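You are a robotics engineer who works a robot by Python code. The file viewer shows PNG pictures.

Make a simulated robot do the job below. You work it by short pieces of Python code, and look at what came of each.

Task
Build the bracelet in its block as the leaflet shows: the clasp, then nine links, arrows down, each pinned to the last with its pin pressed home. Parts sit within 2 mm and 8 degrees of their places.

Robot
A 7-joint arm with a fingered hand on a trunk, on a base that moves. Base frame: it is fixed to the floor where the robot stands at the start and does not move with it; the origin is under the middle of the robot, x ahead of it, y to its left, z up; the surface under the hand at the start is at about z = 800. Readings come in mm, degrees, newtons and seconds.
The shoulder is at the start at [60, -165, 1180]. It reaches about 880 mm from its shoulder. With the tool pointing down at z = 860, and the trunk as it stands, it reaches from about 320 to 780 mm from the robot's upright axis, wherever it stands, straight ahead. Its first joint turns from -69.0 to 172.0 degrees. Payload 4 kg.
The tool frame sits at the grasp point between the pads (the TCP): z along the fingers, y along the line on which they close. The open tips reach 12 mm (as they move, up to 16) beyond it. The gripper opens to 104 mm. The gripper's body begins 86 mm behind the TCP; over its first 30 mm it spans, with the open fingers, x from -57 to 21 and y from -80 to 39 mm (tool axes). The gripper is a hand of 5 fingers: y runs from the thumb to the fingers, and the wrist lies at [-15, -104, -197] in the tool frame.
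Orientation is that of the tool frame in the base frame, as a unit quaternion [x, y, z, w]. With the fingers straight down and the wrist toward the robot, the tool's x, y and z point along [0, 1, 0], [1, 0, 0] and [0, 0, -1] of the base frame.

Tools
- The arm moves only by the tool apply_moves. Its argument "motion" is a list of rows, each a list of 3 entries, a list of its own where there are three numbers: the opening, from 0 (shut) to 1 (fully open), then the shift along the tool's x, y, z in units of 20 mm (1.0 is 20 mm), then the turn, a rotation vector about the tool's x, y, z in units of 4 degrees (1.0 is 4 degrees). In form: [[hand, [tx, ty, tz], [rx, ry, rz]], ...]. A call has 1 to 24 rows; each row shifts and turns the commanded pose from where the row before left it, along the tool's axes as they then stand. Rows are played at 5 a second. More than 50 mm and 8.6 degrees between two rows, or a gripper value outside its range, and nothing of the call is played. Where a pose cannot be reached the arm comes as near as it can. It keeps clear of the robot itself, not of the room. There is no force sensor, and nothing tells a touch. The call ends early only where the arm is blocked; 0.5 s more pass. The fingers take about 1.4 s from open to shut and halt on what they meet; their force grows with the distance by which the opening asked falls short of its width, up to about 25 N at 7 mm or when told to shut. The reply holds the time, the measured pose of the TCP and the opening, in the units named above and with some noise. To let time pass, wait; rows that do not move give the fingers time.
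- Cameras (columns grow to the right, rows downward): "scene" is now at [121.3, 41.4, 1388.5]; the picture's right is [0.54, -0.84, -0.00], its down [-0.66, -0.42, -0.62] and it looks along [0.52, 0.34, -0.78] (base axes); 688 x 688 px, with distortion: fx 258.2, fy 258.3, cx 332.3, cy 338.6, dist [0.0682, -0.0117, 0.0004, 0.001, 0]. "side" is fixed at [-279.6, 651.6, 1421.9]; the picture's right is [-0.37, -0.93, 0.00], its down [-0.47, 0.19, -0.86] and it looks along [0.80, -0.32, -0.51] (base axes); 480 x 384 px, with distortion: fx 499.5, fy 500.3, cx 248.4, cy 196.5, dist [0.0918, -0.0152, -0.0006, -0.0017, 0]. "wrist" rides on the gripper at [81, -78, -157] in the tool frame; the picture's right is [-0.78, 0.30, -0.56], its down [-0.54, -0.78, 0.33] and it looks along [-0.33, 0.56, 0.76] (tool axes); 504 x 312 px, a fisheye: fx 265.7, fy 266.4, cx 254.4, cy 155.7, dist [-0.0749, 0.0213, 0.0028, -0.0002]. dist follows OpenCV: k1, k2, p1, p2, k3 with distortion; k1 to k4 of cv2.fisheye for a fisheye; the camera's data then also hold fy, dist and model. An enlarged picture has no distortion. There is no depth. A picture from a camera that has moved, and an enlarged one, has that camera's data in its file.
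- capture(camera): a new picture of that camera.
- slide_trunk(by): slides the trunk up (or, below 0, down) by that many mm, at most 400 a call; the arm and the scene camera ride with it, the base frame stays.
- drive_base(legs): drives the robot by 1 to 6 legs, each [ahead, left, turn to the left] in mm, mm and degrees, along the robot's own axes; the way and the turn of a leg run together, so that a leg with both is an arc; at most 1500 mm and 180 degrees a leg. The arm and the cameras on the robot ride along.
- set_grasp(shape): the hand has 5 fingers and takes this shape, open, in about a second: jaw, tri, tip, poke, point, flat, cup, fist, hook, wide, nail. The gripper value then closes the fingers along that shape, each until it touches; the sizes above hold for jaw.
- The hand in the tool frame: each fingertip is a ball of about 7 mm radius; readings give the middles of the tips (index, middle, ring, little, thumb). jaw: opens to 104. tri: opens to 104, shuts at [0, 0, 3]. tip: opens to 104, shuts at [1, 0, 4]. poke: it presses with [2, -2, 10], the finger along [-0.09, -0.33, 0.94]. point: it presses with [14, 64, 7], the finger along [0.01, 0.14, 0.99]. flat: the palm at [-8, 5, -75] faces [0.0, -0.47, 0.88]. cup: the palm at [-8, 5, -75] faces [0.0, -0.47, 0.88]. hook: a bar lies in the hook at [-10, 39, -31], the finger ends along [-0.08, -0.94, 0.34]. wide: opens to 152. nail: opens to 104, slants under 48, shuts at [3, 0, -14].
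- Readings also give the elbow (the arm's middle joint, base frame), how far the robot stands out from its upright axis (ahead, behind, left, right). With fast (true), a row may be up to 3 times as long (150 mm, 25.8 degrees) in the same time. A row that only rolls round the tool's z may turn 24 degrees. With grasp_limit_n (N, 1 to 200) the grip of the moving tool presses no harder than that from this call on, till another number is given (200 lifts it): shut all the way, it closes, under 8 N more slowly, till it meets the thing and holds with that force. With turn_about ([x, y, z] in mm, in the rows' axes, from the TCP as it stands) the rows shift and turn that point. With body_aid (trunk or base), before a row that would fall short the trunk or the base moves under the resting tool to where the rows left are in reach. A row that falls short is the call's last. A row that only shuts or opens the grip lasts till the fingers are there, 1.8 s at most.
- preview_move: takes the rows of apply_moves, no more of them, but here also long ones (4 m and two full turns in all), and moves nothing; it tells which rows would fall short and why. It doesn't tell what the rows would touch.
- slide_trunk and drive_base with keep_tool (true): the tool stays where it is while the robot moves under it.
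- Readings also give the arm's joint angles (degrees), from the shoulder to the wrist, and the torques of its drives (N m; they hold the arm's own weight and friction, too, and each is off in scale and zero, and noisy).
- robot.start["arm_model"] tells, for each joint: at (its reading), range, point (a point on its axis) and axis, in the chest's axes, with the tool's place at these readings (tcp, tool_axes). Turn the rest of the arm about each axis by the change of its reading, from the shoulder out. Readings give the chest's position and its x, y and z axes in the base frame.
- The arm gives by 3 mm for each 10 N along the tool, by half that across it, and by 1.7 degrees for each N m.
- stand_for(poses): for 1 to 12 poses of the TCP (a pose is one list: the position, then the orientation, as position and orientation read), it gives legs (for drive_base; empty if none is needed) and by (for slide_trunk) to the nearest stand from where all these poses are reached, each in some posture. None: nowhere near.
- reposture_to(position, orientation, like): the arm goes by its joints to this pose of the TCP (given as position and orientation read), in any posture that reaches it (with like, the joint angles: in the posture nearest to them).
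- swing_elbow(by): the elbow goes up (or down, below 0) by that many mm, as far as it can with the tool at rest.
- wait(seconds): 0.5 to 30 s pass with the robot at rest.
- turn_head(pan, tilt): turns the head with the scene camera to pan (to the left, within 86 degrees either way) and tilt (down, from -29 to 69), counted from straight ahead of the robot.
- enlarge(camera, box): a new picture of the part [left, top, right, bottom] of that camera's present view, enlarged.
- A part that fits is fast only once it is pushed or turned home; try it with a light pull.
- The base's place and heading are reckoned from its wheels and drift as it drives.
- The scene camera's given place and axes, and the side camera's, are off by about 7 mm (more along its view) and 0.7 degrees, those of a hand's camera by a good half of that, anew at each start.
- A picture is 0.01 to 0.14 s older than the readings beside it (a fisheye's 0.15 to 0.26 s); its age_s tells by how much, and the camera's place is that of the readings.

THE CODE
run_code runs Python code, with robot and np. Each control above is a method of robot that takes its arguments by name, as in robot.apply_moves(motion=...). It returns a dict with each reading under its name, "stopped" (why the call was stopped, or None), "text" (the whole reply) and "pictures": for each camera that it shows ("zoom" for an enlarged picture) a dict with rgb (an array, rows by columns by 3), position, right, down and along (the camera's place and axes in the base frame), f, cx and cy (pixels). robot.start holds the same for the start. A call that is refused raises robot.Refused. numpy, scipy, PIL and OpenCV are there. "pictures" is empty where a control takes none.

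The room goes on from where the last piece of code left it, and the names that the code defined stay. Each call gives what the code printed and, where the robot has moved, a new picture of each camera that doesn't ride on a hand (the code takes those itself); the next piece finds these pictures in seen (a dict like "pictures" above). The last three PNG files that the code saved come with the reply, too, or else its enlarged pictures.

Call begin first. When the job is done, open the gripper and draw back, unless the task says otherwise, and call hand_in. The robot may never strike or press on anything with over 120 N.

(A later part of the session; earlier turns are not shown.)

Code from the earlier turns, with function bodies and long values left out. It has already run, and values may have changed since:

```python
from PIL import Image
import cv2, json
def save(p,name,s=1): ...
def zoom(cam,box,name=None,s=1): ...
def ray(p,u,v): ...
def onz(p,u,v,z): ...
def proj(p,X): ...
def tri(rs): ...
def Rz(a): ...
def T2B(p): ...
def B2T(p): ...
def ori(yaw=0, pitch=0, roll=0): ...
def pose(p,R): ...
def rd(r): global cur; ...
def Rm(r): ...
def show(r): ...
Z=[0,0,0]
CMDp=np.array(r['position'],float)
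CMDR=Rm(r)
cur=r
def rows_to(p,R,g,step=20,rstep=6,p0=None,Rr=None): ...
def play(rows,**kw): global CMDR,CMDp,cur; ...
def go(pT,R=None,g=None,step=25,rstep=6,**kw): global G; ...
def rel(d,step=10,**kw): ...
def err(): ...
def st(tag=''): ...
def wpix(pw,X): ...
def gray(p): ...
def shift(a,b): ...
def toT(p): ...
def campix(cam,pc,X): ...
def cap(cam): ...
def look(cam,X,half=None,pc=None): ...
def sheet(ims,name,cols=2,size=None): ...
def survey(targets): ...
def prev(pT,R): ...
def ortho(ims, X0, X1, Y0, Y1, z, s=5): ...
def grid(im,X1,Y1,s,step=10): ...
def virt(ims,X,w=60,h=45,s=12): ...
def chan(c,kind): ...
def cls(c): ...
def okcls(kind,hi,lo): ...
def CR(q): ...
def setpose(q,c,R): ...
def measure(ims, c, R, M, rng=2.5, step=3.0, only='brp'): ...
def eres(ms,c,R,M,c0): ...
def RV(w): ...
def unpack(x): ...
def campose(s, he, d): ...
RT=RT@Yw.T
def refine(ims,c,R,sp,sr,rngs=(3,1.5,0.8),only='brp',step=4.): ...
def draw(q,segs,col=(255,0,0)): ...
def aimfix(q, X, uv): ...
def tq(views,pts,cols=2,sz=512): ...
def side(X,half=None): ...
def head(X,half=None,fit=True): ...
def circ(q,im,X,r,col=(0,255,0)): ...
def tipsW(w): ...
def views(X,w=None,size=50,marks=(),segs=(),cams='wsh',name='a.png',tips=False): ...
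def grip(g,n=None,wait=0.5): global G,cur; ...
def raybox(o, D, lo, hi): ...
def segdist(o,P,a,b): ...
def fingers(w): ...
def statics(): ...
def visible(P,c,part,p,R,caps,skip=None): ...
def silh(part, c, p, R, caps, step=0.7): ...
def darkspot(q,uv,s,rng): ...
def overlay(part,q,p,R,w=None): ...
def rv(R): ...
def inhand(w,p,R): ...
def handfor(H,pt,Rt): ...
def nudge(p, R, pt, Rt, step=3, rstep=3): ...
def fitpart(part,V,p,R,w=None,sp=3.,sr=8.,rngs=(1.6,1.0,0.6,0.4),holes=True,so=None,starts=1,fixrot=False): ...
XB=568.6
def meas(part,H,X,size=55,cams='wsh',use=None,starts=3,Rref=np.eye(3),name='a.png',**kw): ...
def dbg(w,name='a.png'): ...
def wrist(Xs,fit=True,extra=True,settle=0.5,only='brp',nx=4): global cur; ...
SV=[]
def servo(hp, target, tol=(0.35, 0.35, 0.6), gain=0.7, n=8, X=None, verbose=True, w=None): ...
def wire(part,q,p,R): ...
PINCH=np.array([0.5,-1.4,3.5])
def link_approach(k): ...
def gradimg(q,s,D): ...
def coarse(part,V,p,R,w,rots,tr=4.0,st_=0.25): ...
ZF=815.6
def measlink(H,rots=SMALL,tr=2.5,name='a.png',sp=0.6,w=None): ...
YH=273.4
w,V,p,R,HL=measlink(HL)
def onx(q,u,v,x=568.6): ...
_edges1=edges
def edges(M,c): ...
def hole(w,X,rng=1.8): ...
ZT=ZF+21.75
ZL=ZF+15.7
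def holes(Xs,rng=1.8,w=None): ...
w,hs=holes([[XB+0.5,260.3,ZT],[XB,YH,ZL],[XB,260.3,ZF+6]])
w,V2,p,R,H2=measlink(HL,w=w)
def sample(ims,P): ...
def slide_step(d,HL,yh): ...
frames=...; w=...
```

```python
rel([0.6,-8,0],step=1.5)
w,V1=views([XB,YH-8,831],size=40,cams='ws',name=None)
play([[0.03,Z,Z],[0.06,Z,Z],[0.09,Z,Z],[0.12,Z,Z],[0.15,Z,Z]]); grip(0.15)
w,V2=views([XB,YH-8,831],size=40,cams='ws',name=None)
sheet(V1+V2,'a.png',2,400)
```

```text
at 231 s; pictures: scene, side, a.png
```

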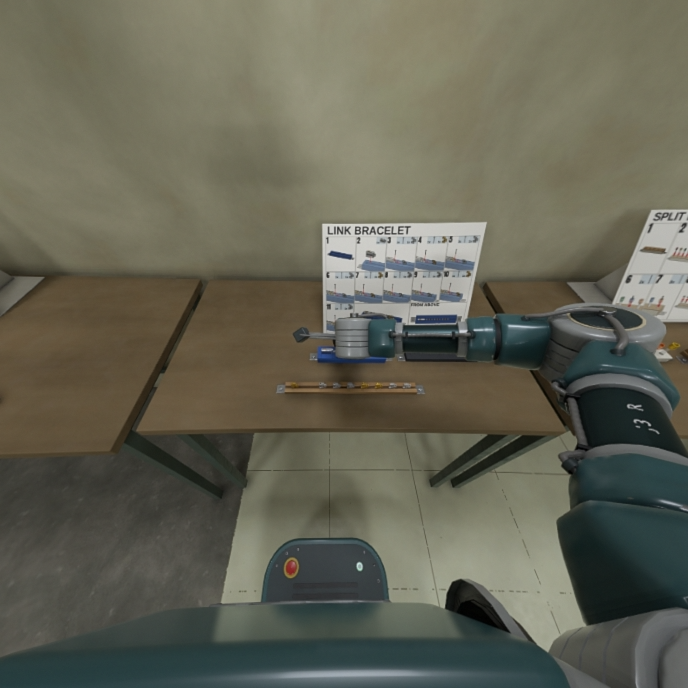

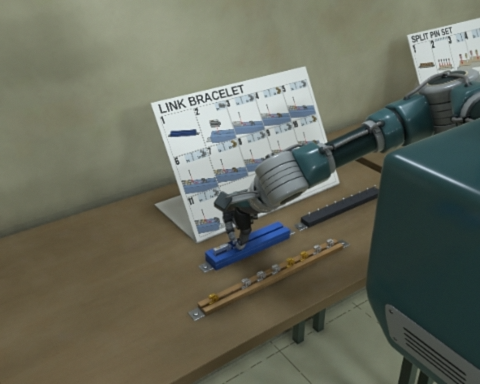

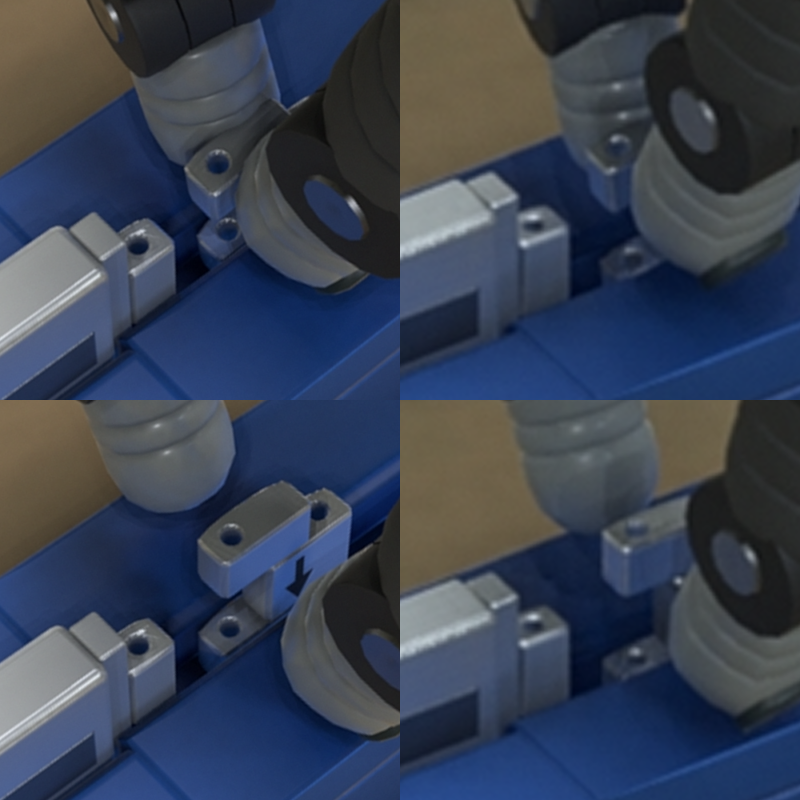

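```python
w,hs=holes([[XB,260.5,ZT],[XB,YH,ZL],[XB,248.4,ZL]]); print(hs); y0=hs[0][1]
rel([0,0,16],step=5)
PP=np.array([0.8,-1.4,3.5])
go([XB+1.4,y0-29,852],ori(0),g=0.02,step=10); grip(0.02)
go([XB+1.4,y0-29,840],step=5)
w,pb=servo(PP,[XB,y0-27,832.3],tol=(0.6,1.5,0.5),n=4,X=[XB,y0-10,832]); st()
frames=[]
def pushstep(d,yg):
    rel(d,step=1.0); w=wrist([[XB,yg-8,832]]); pp=w['p']+w['R']@PP
    _,V=views([XB,yg-8,831],w=w,size=44,cams='ws',name=None); return w,pp,V
w,pp,V=pushstep([0,4,0],y0); frames+=V; print(pp,hole(w,np.array([XB,y0,ZT]),3))
w,pp,V=pushstep([0,4,0],y0); frames+=V; print(pp,hole(w,np.array([XB,y0+2,ZT]),3))
sheet(frames,'a.png',2,450)
```

```text
[array([568.7 , 261.18, 837.35]), array([568.1 , 273.86, 831.3 ]), array([568.69, 249.13, 831.3 ])]
  servo 0 e [-0.1   0.43 -6.35] hand-cmd [0.11 0.76 2.14] 179
  servo 1 e [-0.    1.34 -1.8 ] hand-cmd [ 0.09 -0.45  2.03] 176
  servo 2 e [ 0.    0.02 -0.39] hand-cmd [ 0.08 -0.07  1.88] 158
 T [570.05 233.34 835.8 ] err [ 0.12 -0.08  1.5 ] [ 0.18  0.14 -0.1 ] w 1.7 tips [0.9, 8.2, 4.4] [0.2, -10.3, 3.1] elb [ 349.  -63. 1130.]
[568.29 237.21 832.28] [568.84 261.01 837.35]
[568.22 240.59 832.25] [568.85 260.95 837.35]
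at 240 s; pictures: scene, side, a.png
```

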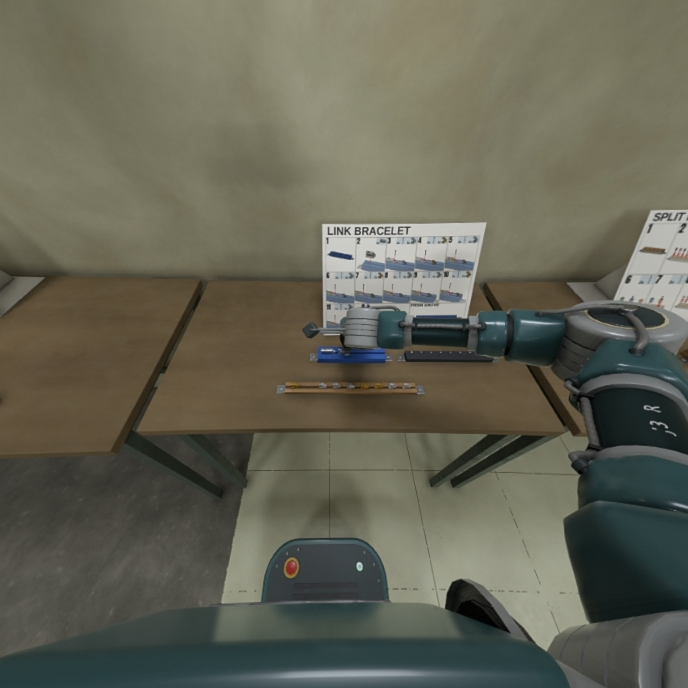

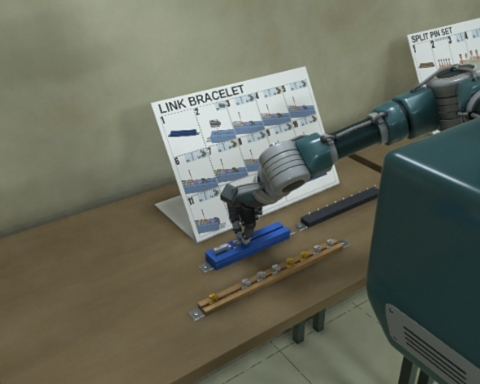

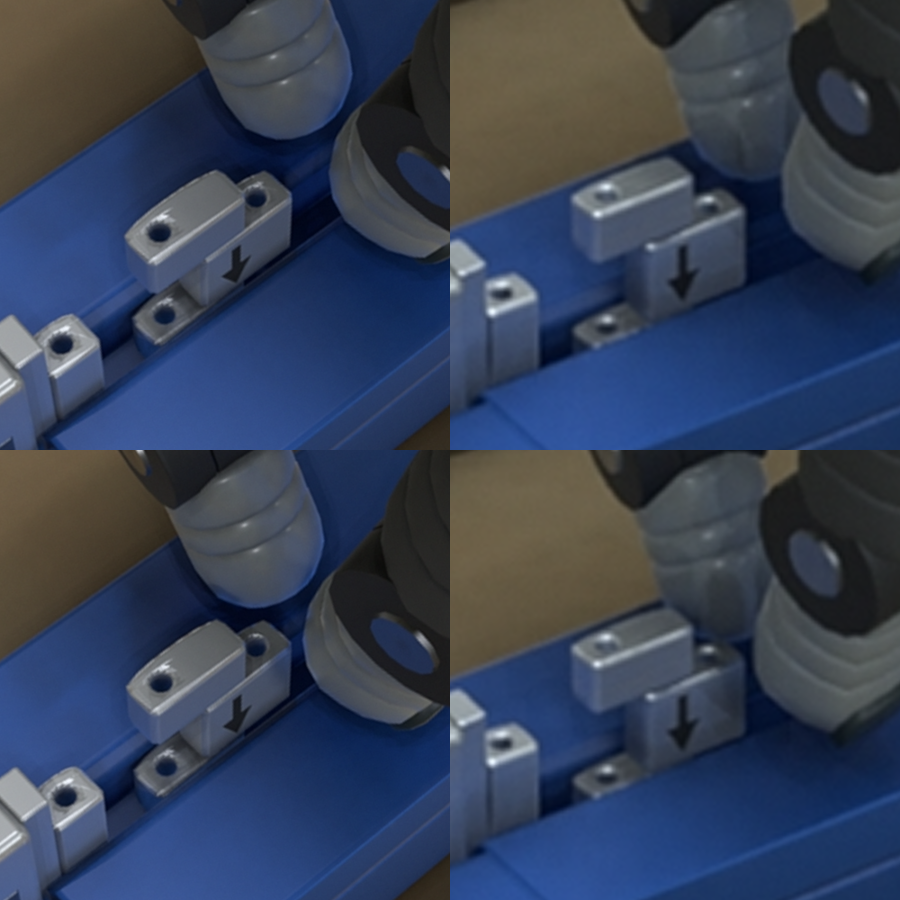

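```python
rel([0,-2,0]); grip(0,3,0.8); st()
frames=[]; yl=261.0
for d in (5,3,3):
    w,pp,V=pushstep([0,d,0],yl+3); frames+=V; h=hole(w,np.array([XB,pp[1]+20.5,ZT]),3); print(pp,h)
    if h is not None: yl=h[1]
sheet(frames,'a.png',2,400)
```

```text
T [569.6 238.5 834.9] err [-0.33 -0.91  0.6 ] [ 0.18  0.14 -0.1 ] w 0.0 tips [2.7, 5.0, 3.5] [-0.6, -5.5, 1.8] elb [ 349.  -61. 1130.]
[569.03 244.57 832.05] [568.39 265.4  837.35]
[568.82 248.96 832.03] [568.35 269.97 837.35]
[568.69 251.09 832.  ] [568.33 271.96 837.35]
at 247 s; pictures: scene, side, a.png
```

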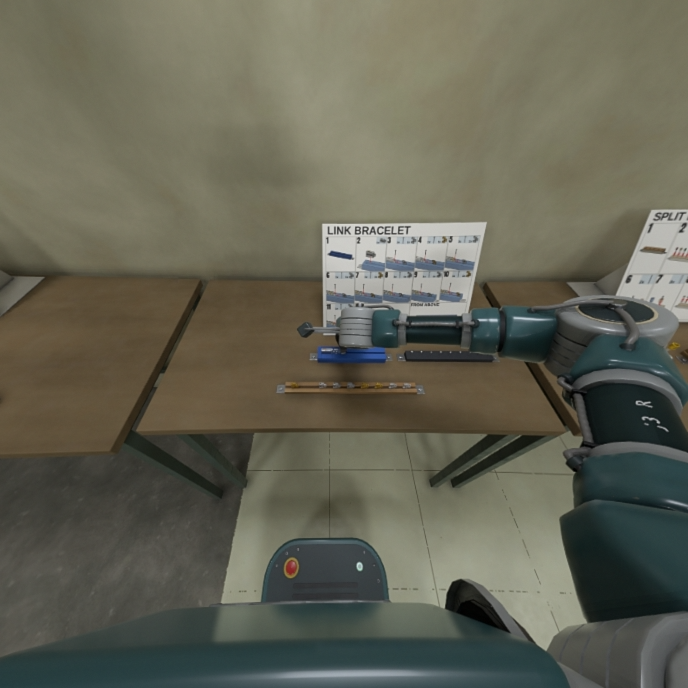

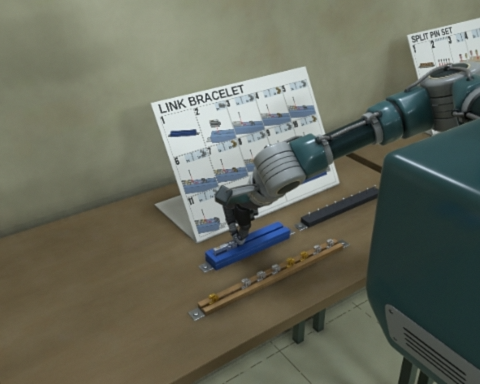

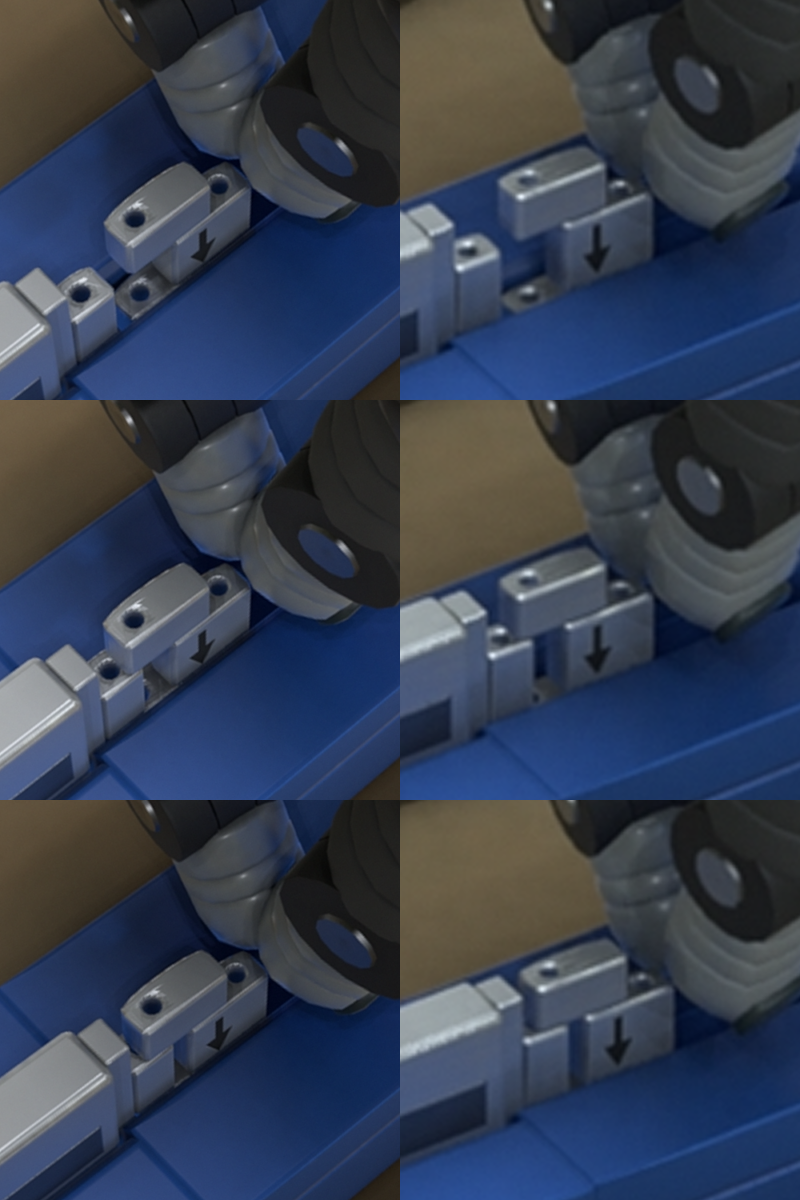

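```python
frames=[]
for d in (2,1.2):
    w,pp,V=pushstep([0,d,0],YH); h=hole(w,np.array([XB,YH,ZT]),2); print(pp,h,h[1]-pp[1],w['tips'][[0,4]].ravel())
frames+=V
rel([0,-5,0],step=2); rel([0,0,20],step=6)
w,hs=holes([[XB,YH,ZT],[XB,YH-12.15,ZL]]); print(hs)
_,V=views([XB,YH-4,831],w=w,size=36,cams='ws',name=None); frames+=V
sheet(frames,'a.png',2,450)
```

```text
[569.68 252.36 831.88] [568.81 273.31 837.35] 20.95056485638881 [ 2.7  5.   3.5 -0.6 -5.5  1.8]
[568.69 253.91 831.4 ] [568.12 273.86 837.35] 19.94965880538851 [ 2.7  5.   3.5 -0.6 -5.5  1.8]
[array([568.87, 274.13, 837.35]), array([568.71, 262.24, 831.3 ])]
at 252 s; pictures: scene, side, a.png
```

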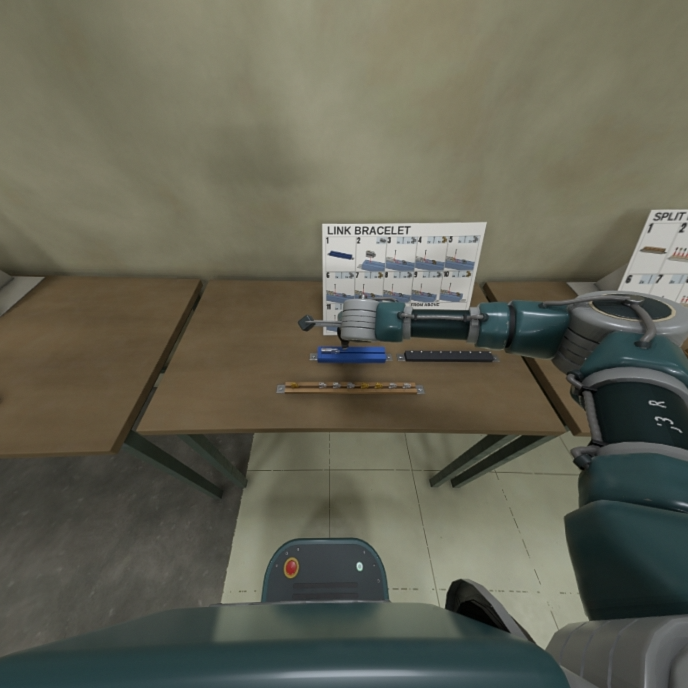

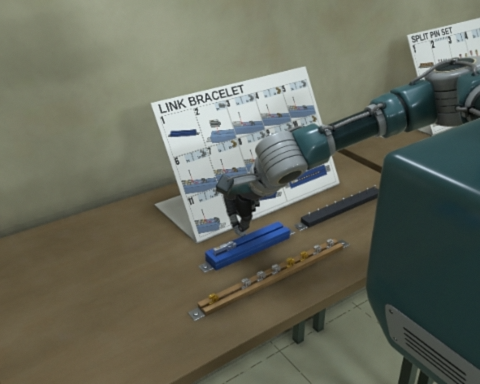

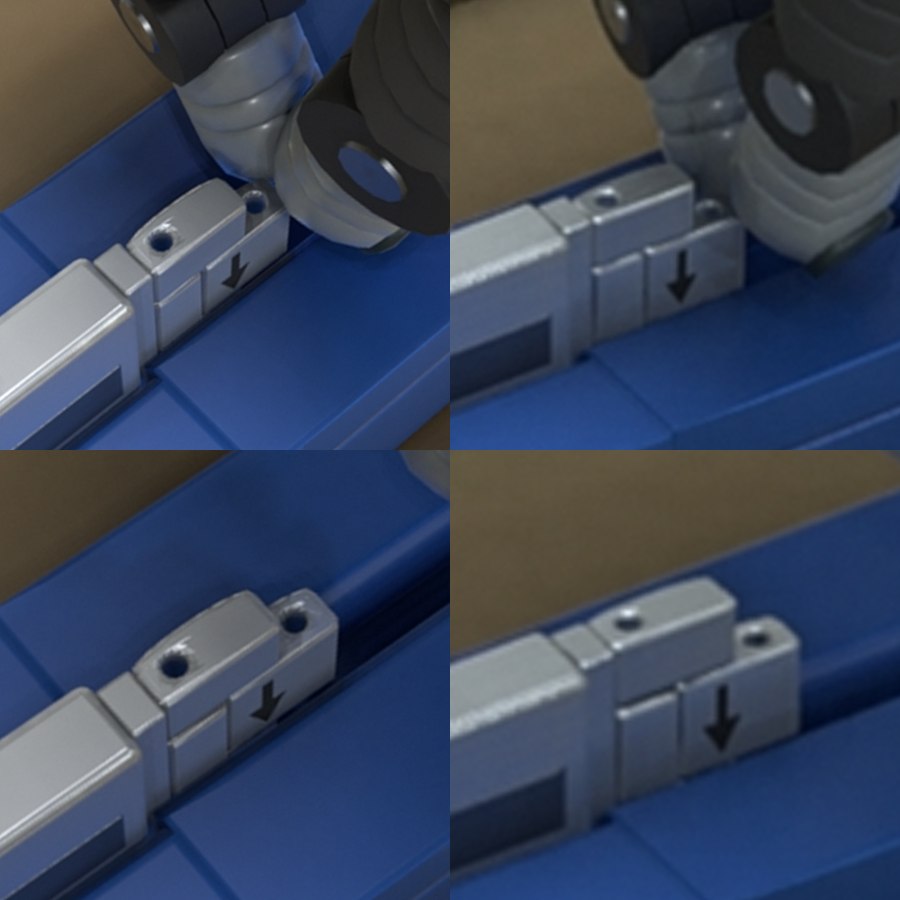

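```python
PY=[-41.72+26*(4-k) for k in range(9)]; PX=568.7; PHZ=829.6
YAWP=70
def pin_approach(k,zc=826.0):
    tgt=np.array([PX,PY[k],zc]); c=B2T(CMDp)
    if c[2]<868: go([c[0],c[1],872],step=10)
    Rh=ori(YAWP); hp=tgt-RT.T@Rh@PINCH
    go(hp+[0,0,42],Rh,g=0.1,step=25); go(hp+[0,0,14],step=8)
    w,p=servo(PINCH,tgt+[0,0,12],tol=(0.8,0.8,1.5),gain=0.8,n=3,X=tgt)
    return w,tgt
w,tgt=pin_approach(0); st(); print(np.sqrt(np.diag(w['inf']['cov'])))
w,V=views(tgt+[0,0,4],w=w,size=44,cams='wsh',tips=True,marks=[([PX,PY[0],PHZ],2)])
```

```text
servo 0 e [-0.76  1.52 -4.  ] hand-cmd [ 0.76 -1.53  2.  ] 239
  servo 1 e [ 0.13 -0.39 -0.25] hand-cmd [ 0.47 -0.83  1.45] 236
 T [570.08  63.42 841.5 ] err [ 1.04 -1.23  1.2 ] [0.   0.   0.15] w 11.0 tips [1.6, 12.3, 3.7] [0.7, -12.3, 3.4] elb [ 260. -150. 1136.]
[0.32 0.24 0.23 0.07 0.1  0.03]
at 258 s; pictures: scene, side, a.png
```

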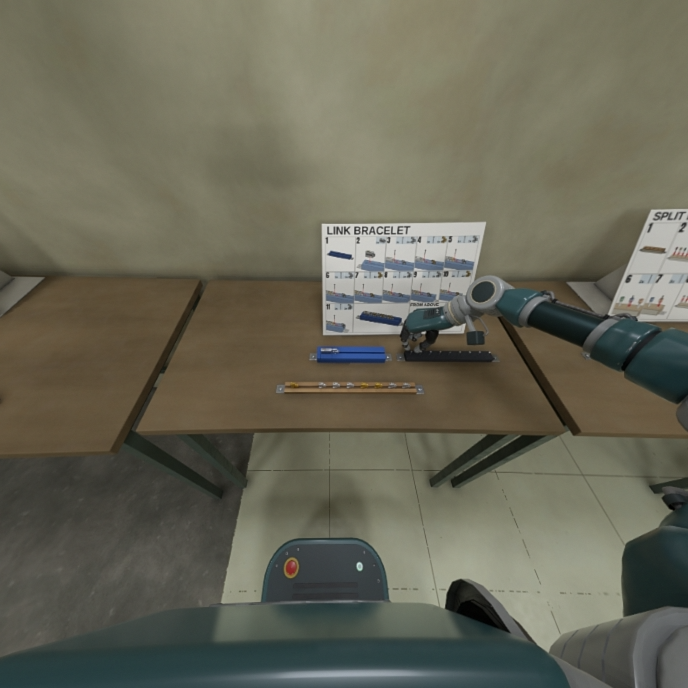

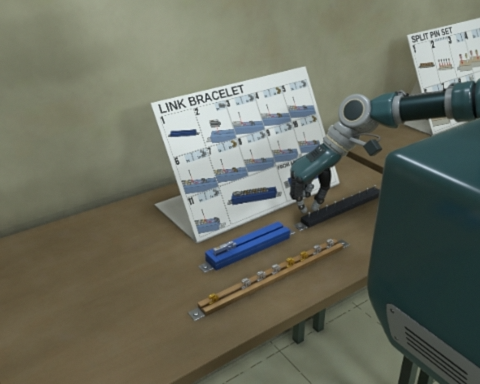

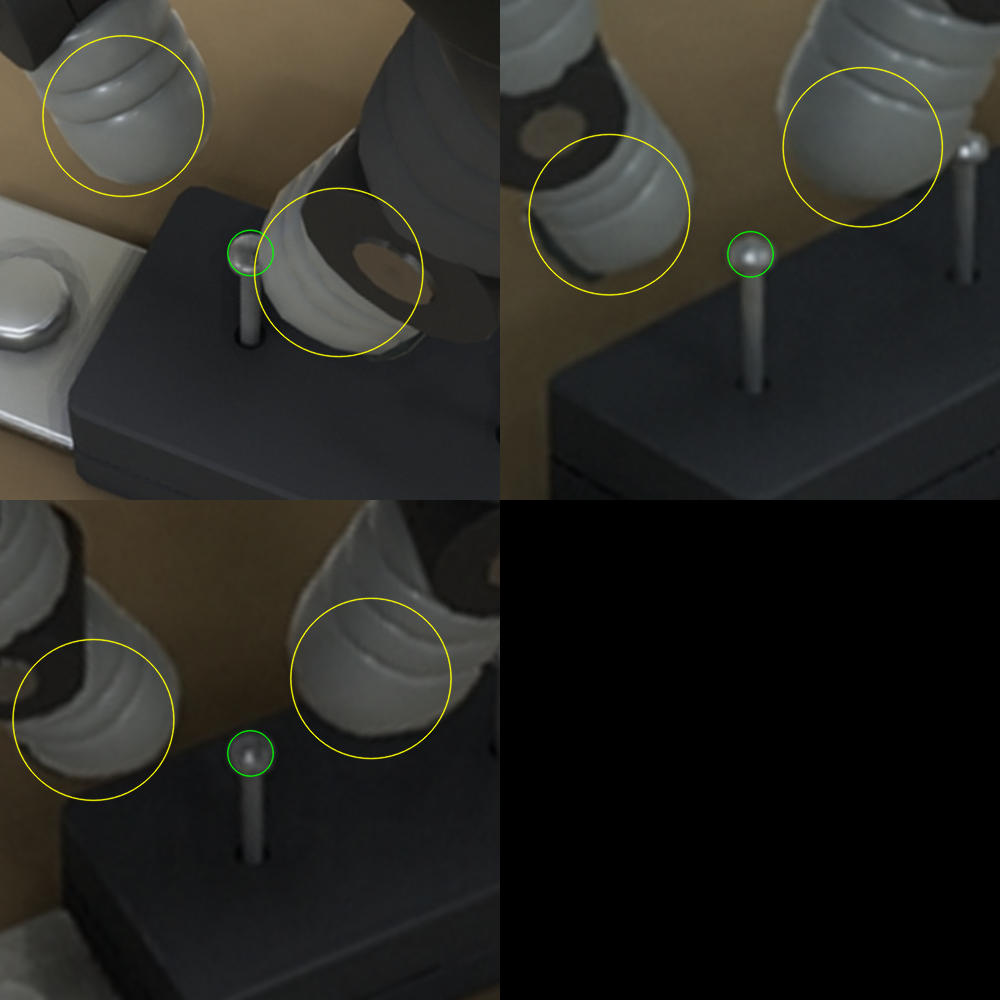

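```python
PINP=np.array([0.9,-1.1,3.5])
tgt=np.array([PX,PY[0],825.0])
rel([0,0,-10],step=3)
w,p=servo(PINP,tgt,tol=(0.4,0.4,0.5),gain=0.7,n=8,X=tgt)
w,V1=views(tgt,w=w,size=36,cams='wsh',name=None)
grip(0,4,1.0); st()
w,V2=views(tgt,size=36,cams='wsh',name=None); print(w['p']+w['R']@PINP)
sheet(V1+V2,'a.png',3,380)
```

```text
servo 0 e [-0.32 -0.99 -2.86] hand-cmd [ 1.19 -0.65  1.06] 232
  servo 1 e [-0.34  0.1  -1.23] hand-cmd [ 1.44 -1.05  1.43] 228
  servo 2 e [-0.36 -1.14 -0.07] hand-cmd [1.7  0.12 1.13] 226
  servo 3 e [ 0.57 -0.1  -0.47] hand-cmd [ 1.02 -0.12  1.59] 228
  servo 4 e [ 0.43 -0.09  0.24] hand-cmd [ 0.76 -0.06  1.21] 225
  servo 5 e [ 0.41 -0.12  1.04] hand-cmd [0.48 0.03 0.23] 227
  servo 6 e [ 0.4  -0.14  1.01] hand-cmd [ 0.2   0.14 -0.46] 231
  servo 7 e [-0.66  0.91 -0.31] hand-cmd [ 0.98 -0.81  0.15] 227
  servo 8 e [-0.69 -0.04 -0.67] hand-cmd [ 1.47 -0.5   0.73] 226
 T [571.38  61.23 829.9 ] err [ 2.24 -2.32  1.46] [0.   0.   0.15] w 0.3 tips [1.5, 5.2, 4.6] [-0.3, -8.8, 2.8] elb [ 264. -148. 1132.]
[569.59  62.32 825.46]
at 270 s; pictures: scene, side, a.png
```

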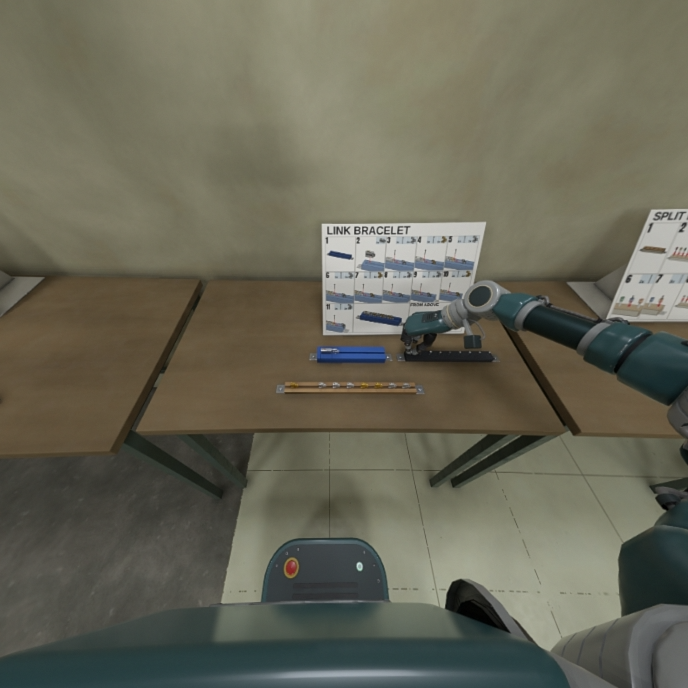

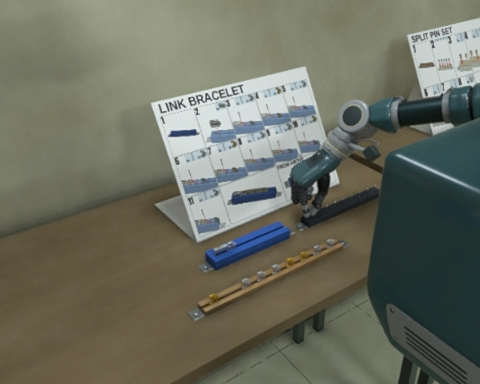

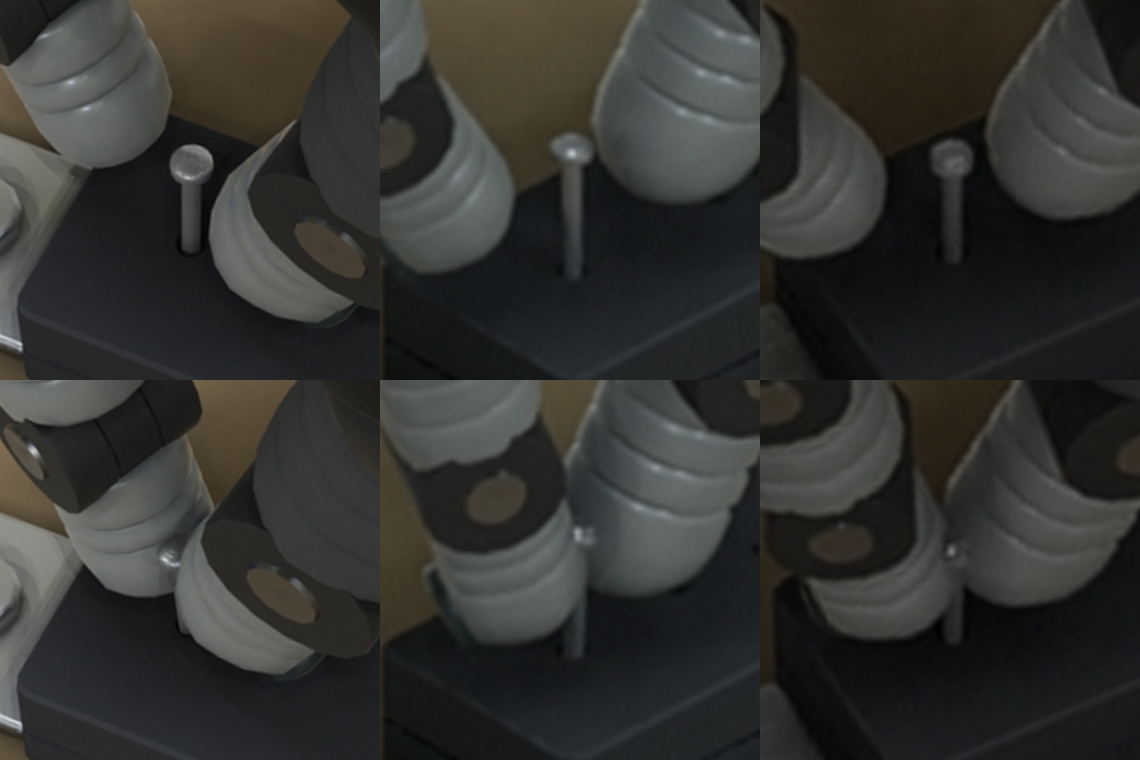

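```python
rel([0,0,20],step=3); st()
w,V=views(tgt+[0,0,13],size=40,cams='wsh',name='a.png'); print(w['p']+w['R']@PINP)
```

```text
T [570.32  63.56 850.2 ] err [1.18 0.01 1.76] [0.   0.   0.15] w 0.3 tips [1.8, 3.7, 4.1] [0.0, -5.5, 3.4] elb [ 263. -156. 1142.]
[569.11  63.89 846.72]
at 273 s; pictures: scene, side, a.png
```

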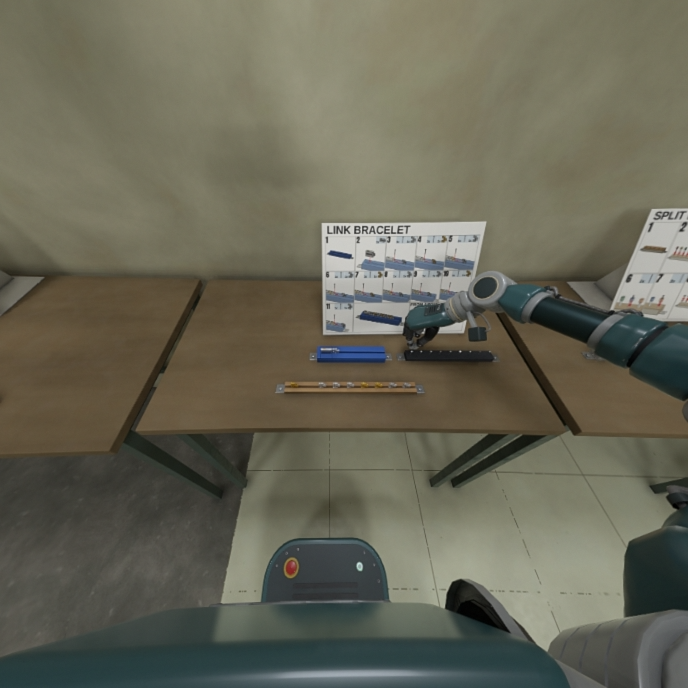

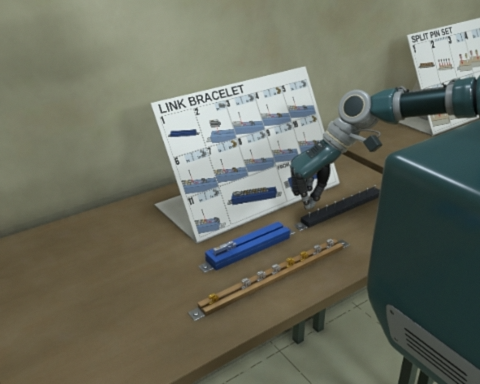

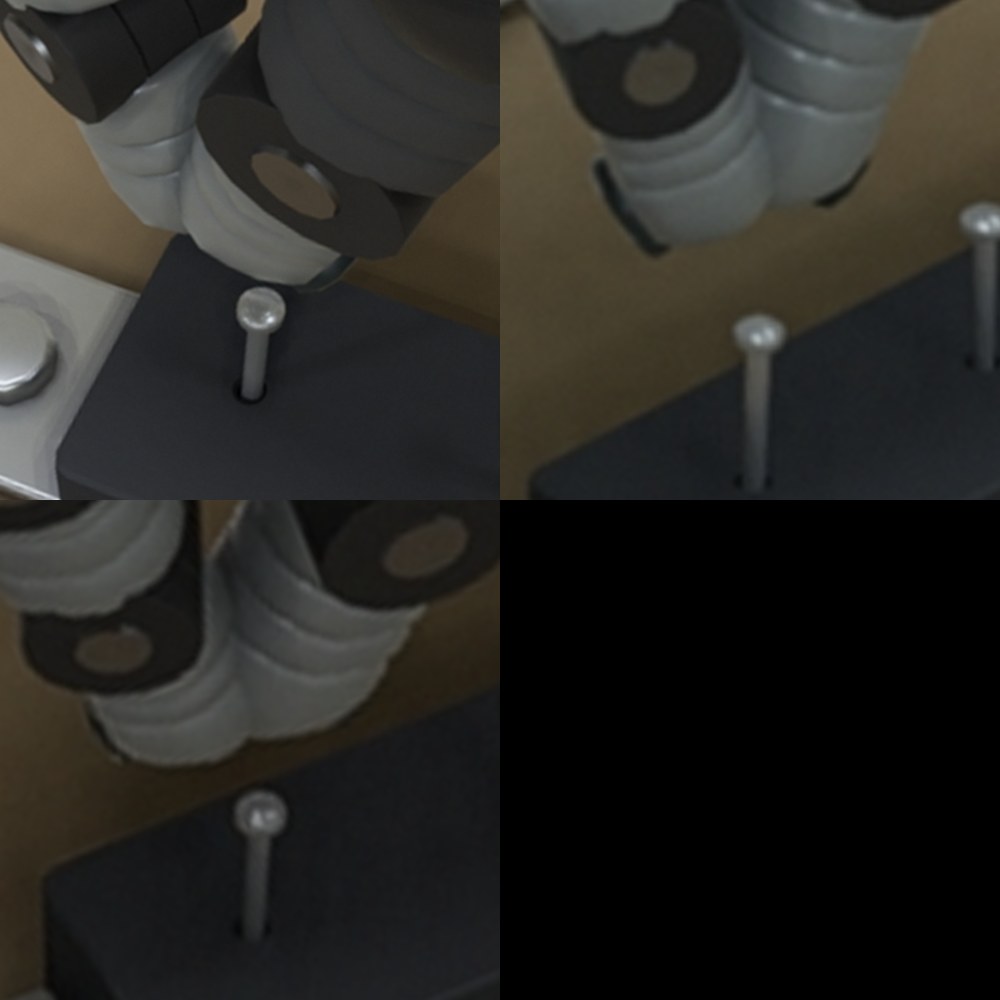

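```python
def trunk(dz):
    global CMDp,cur
    r=robot.slide_trunk(by=float(dz)); cur=r; CMDp=CMDp+np.array([0,0,dz])
    if r['stopped']: print('TRUNK STOPPED',r['stopped'])
    return r
grip(0.1)
X=[PX,PY[0],830]
def hp_(tag):
    w=wrist([X]); print(tag,w['p']+w['R']@PINP,'hand-cmd',w['p']-w['cmd'],cur['chest position'],cur['joint angles'],cur['t']); return w
hp_('start')
for dz in (5,5,-3,-3,-1,-1,-1,-1,1,1):
    trunk(dz); hp_(dz)
rel([0,0,0]); hp_('zero row')
rel([0,0,0.01]); hp_('tiny row')
```

```text
start [569.02  63.91 846.6 ] hand-cmd [1.1  1.08 1.66] [-58.6, 286.3, 1179.2] [79.6, 58.5, -97.2, 83.3, 119.4, -50.3, -60.8] 274.8
5 [569.1   63.74 851.85] hand-cmd [1.18 0.92 1.91] [-57.1, 284.6, 1184.2] [79.2, 58.6, -96.4, 83.3, 118.9, -50.7, -60.6] 276.0
5 [569.14  63.66 856.1 ] hand-cmd [1.23 0.83 1.16] [-58.2, 285.3, 1190.1] [79.2, 58.5, -96.6, 83.2, 119.1, -50.5, -60.8] 277.2
-3 [569.26  63.63 852.97] hand-cmd [1.34 0.81 1.03] [-58.2, 285.3, 1190.1] [78.8, 58.4, -96.6, 83.0, 119.1, -50.2, -61.1] 278.3
-3 [569.37  63.55 850.81] hand-cmd [1.45 0.72 1.87] [-57.9, 284.5, 1186.2] [79.3, 58.4, -97.0, 83.0, 119.4, -50.2, -61.1] 279.4
-1 [569.43  63.53 849.59] hand-cmd [1.52 0.7  1.65] [-57.9, 284.5, 1186.2] [79.2, 58.4, -97.0, 83.0, 119.4, -50.2, -61.2] 280.4
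-1 [569.44  63.44 849.07] hand-cmd [1.53 0.61 2.13] [-58.4, 284.2, 1181.6] [79.6, 58.5, -97.2, 83.2, 119.4, -50.3, -60.9] 281.7
-1 [569.5   63.56 847.75] hand-cmd [1.59 0.73 1.81] [-58.5, 284.2, 1181.6] [79.5, 58.4, -97.2, 83.1, 119.5, -50.3, -61.0] 282.8
-1 [569.52  63.53 847.08] hand-cmd [1.6  0.7  2.14] [-58.5, 284.2, 1181.6] [79.4, 58.4, -97.2, 83.0, 119.5, -50.2, -61.1] 283.7
1 [569.52  63.51 847.12] hand-cmd [1.6  0.69 1.18] [-58.5, 284.2, 1181.6] [79.4, 58.4, -97.2, 83.0, 119.5, -50.2, -61.1] 284.8
1 [569.66  63.53 848.19] hand-cmd [1.74 0.71 1.25] [-58.5, 284.2, 1181.6] [79.5, 58.4, -97.1, 83.1, 119.4, -50.3, -61.0] 285.8
zero row [569.63  63.54 848.15] hand-cmd [1.72 0.72 1.21] [-58.5, 284.2, 1181.6] [79.5, 58.4, -97.1, 83.1, 119.4, -50.3, -61.0] 286.5
tiny row [569.65  63.58 848.16] hand-cmd [1.73 0.75 1.21] [-58.5, 284.2, 1181.6] [79.5, 58.4, -97.1, 83.1, 119.4, -50.3, -61.0] 287.3
at 287 s; pictures: scene, side, 1135_zoom.png, 1136_zoom.png, 1137_zoom.png
```

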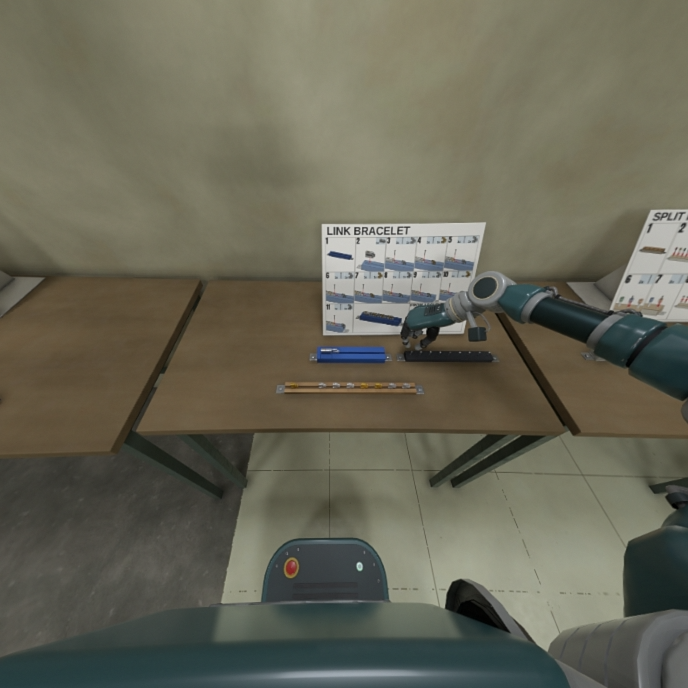

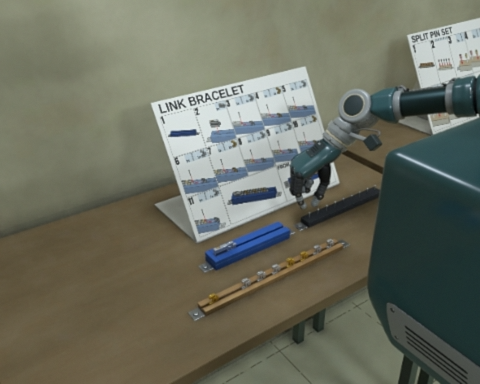

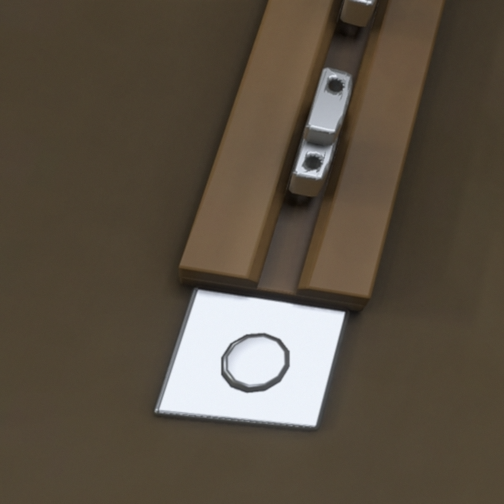

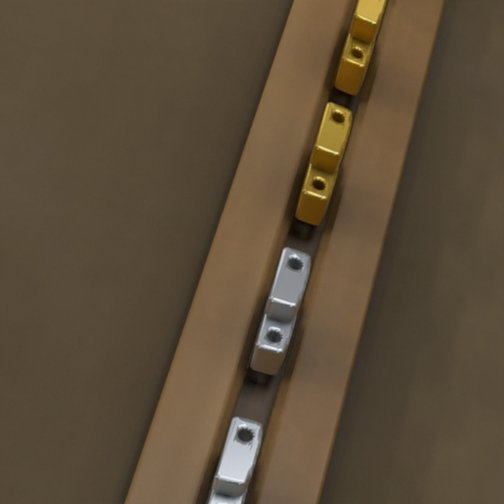

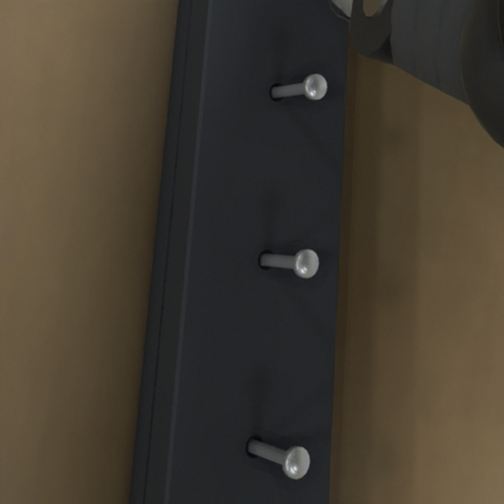

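```python
def tiny(): Image.new('RGB',(8,8)).save('a.png')
def servoxy(fn,tol=0.3,n=25,gain=0.8,verbose=False):
    # fn() -> (error xy(z), data)
    hist=[]
    for i in range(n+1):
        e,dat=fn(); hist.append(np.round(e[:2],2).tolist())
        if np.hypot(e[0],e[1])<tol*(1+max(0,i-10)*0.05) or i==n: break
        g_=gain if np.hypot(e[0],e[1])>1.2 else 0.55
        rel([e[0]*g_,e[1]*g_,0],step=5)
    print('  servoxy',len(hist),hist if verbose else hist[-1]); return e,dat
def handerr(hp,tgt,X=None):
    def fn():
        w=wrist([tgt if X is None else X]); SV.append((w['cmd'],w['p'],w['read'],w['R'],w['cmdR'])); return np.array(tgt,float)-(w['p']+w['R']@hp),w
    return fn
def trunkto(fn,tol=0.4,n=4):
    for i in range(n+1):
        e,dat=fn()
        if abs(e[2])<tol or i==n: break
        trunk(e[2])
    return e,dat
PINP=np.array([0.6,-2.2,3.5])
tgt=np.array([PX,PY[0],822.9]); fn=handerr(PINP,tgt)
e,w=fn(); rel([e[0],e[1],e[2]+3],step=4)
e,w=servoxy(fn,0.35,verbose=True); e,w=trunkto(fn); print(e)
w,V1=views(tgt,w=w,size=36,cams='wsh',name=None)
grip(0,6,1.0); st()
w,V2=views(tgt,size=36,cams='wsh',name=None); print(w['p']+w['R']@PINP)
sheet(V1+V2,'a.png',3,380)
```

```text
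servoxy 11 [[0.6, 0.06], [0.57, 0.08], [-0.54, 0.11], [0.51, 0.02], [-0.55, 0.13], [0.44, 0.02], [0.35, -0.02], [0.37, -0.03], [-0.66, -0.03], [-0.75, 0.99], [0.31, -0.07]]
[ 0.23 -0.    0.16]
 T [569.74  62.88 826.2 ] err [ 1.45 -1.5   1.82] [0.03 0.11 0.15] w 2.2 tips [1.5, 5.8, 4.6] [-0.4, -8.1, 2.6] elb [ 266. -145. 1132.]
[568.35  62.13 822.51]
at 303 s; pictures: scene, side, a.png
```

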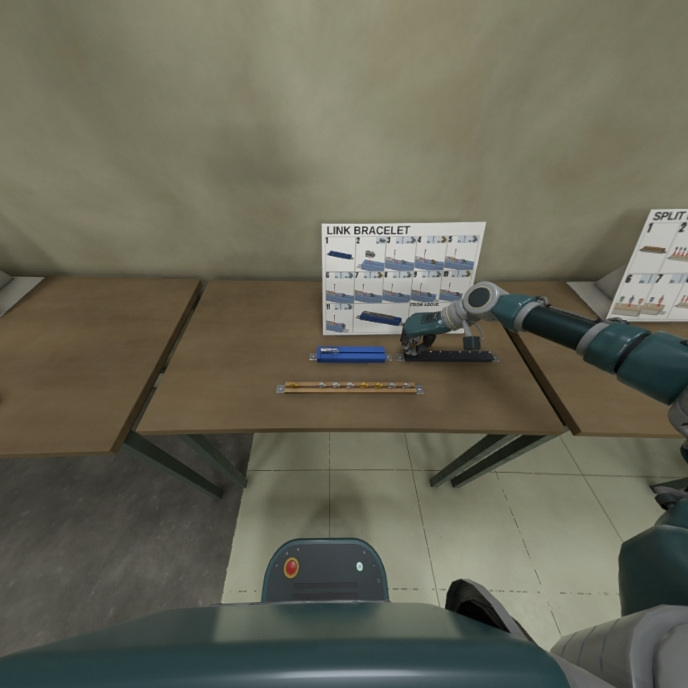

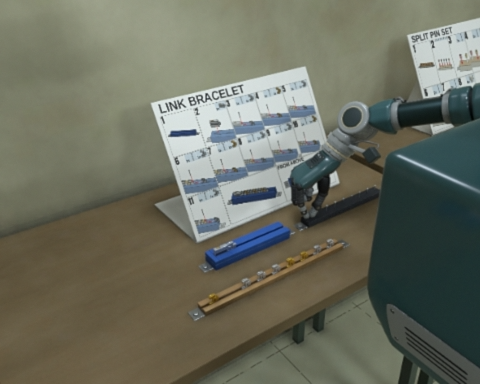

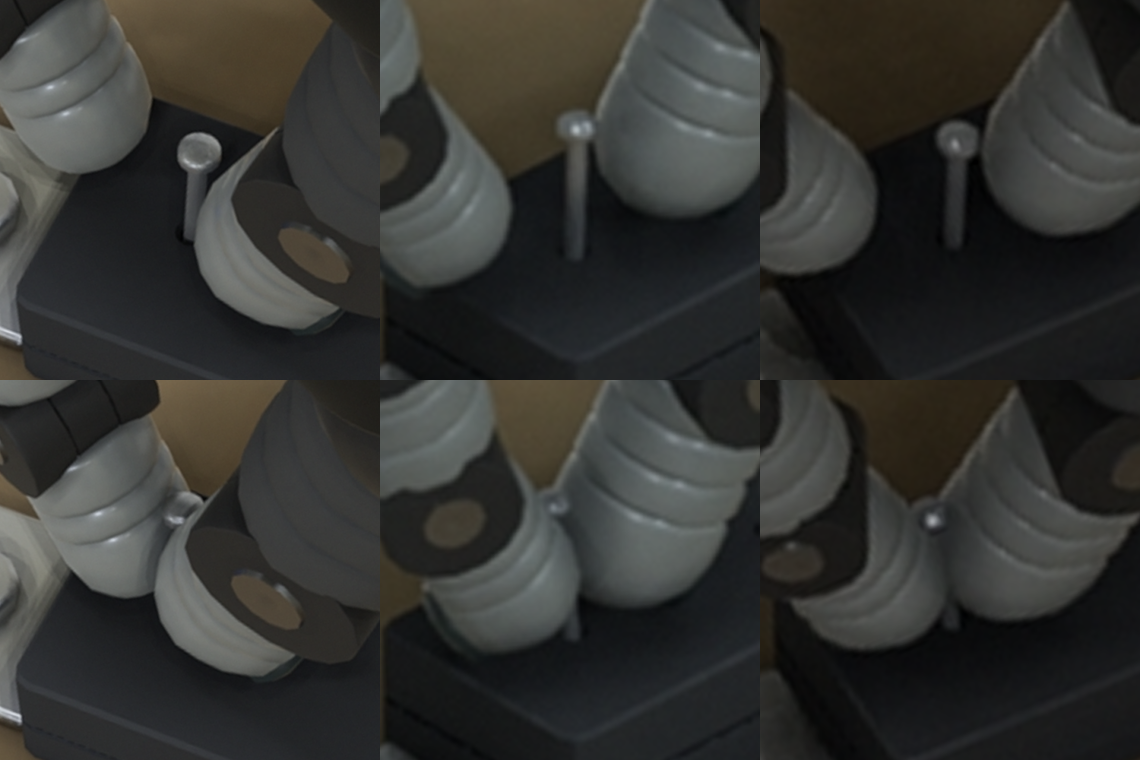

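```python
grip(0.1)
ROLLP=-7
Rh=ori(YAWP,0,ROLLP); cp=B2T(CMDp)+RT.T@CMDR@PINP+[0,0,3.5]
PINP=np.array([0.6,-1.7,3.5])
go(cp-RT.T@Rh@PINP,Rh,step=2,rstep=2)
tgt=np.array([PX,PY[0],823.2]); fn=handerr(PINP,tgt)
e,w=servoxy(fn,0.35); e,w=trunkto(fn); print(e)
w,V1=views(tgt,w=w,size=36,cams='wsh',name=None)
grip(0,6,1.0); st()
w,V2=views(tgt,size=36,cams='wsh',name=None); print(w['p']+w['R']@PINP)
sheet(V1+V2,'a.png',3,380)
```

```text
servoxy 15 [-0.13, -0.39]
[-0.51 -0.51 -0.61]
 T [569.27  62.28 826.4 ] err [ 1.25 -1.23  3.84] [-0.29  0.2   0.26] w 0.0 tips [2.4, 4.7, 4.5] [-0.2, -7.6, 3.2] elb [ 252. -155. 1120.]
[567.91  61.53 823.16]
at 328 s; pictures: scene, side, a.png
```

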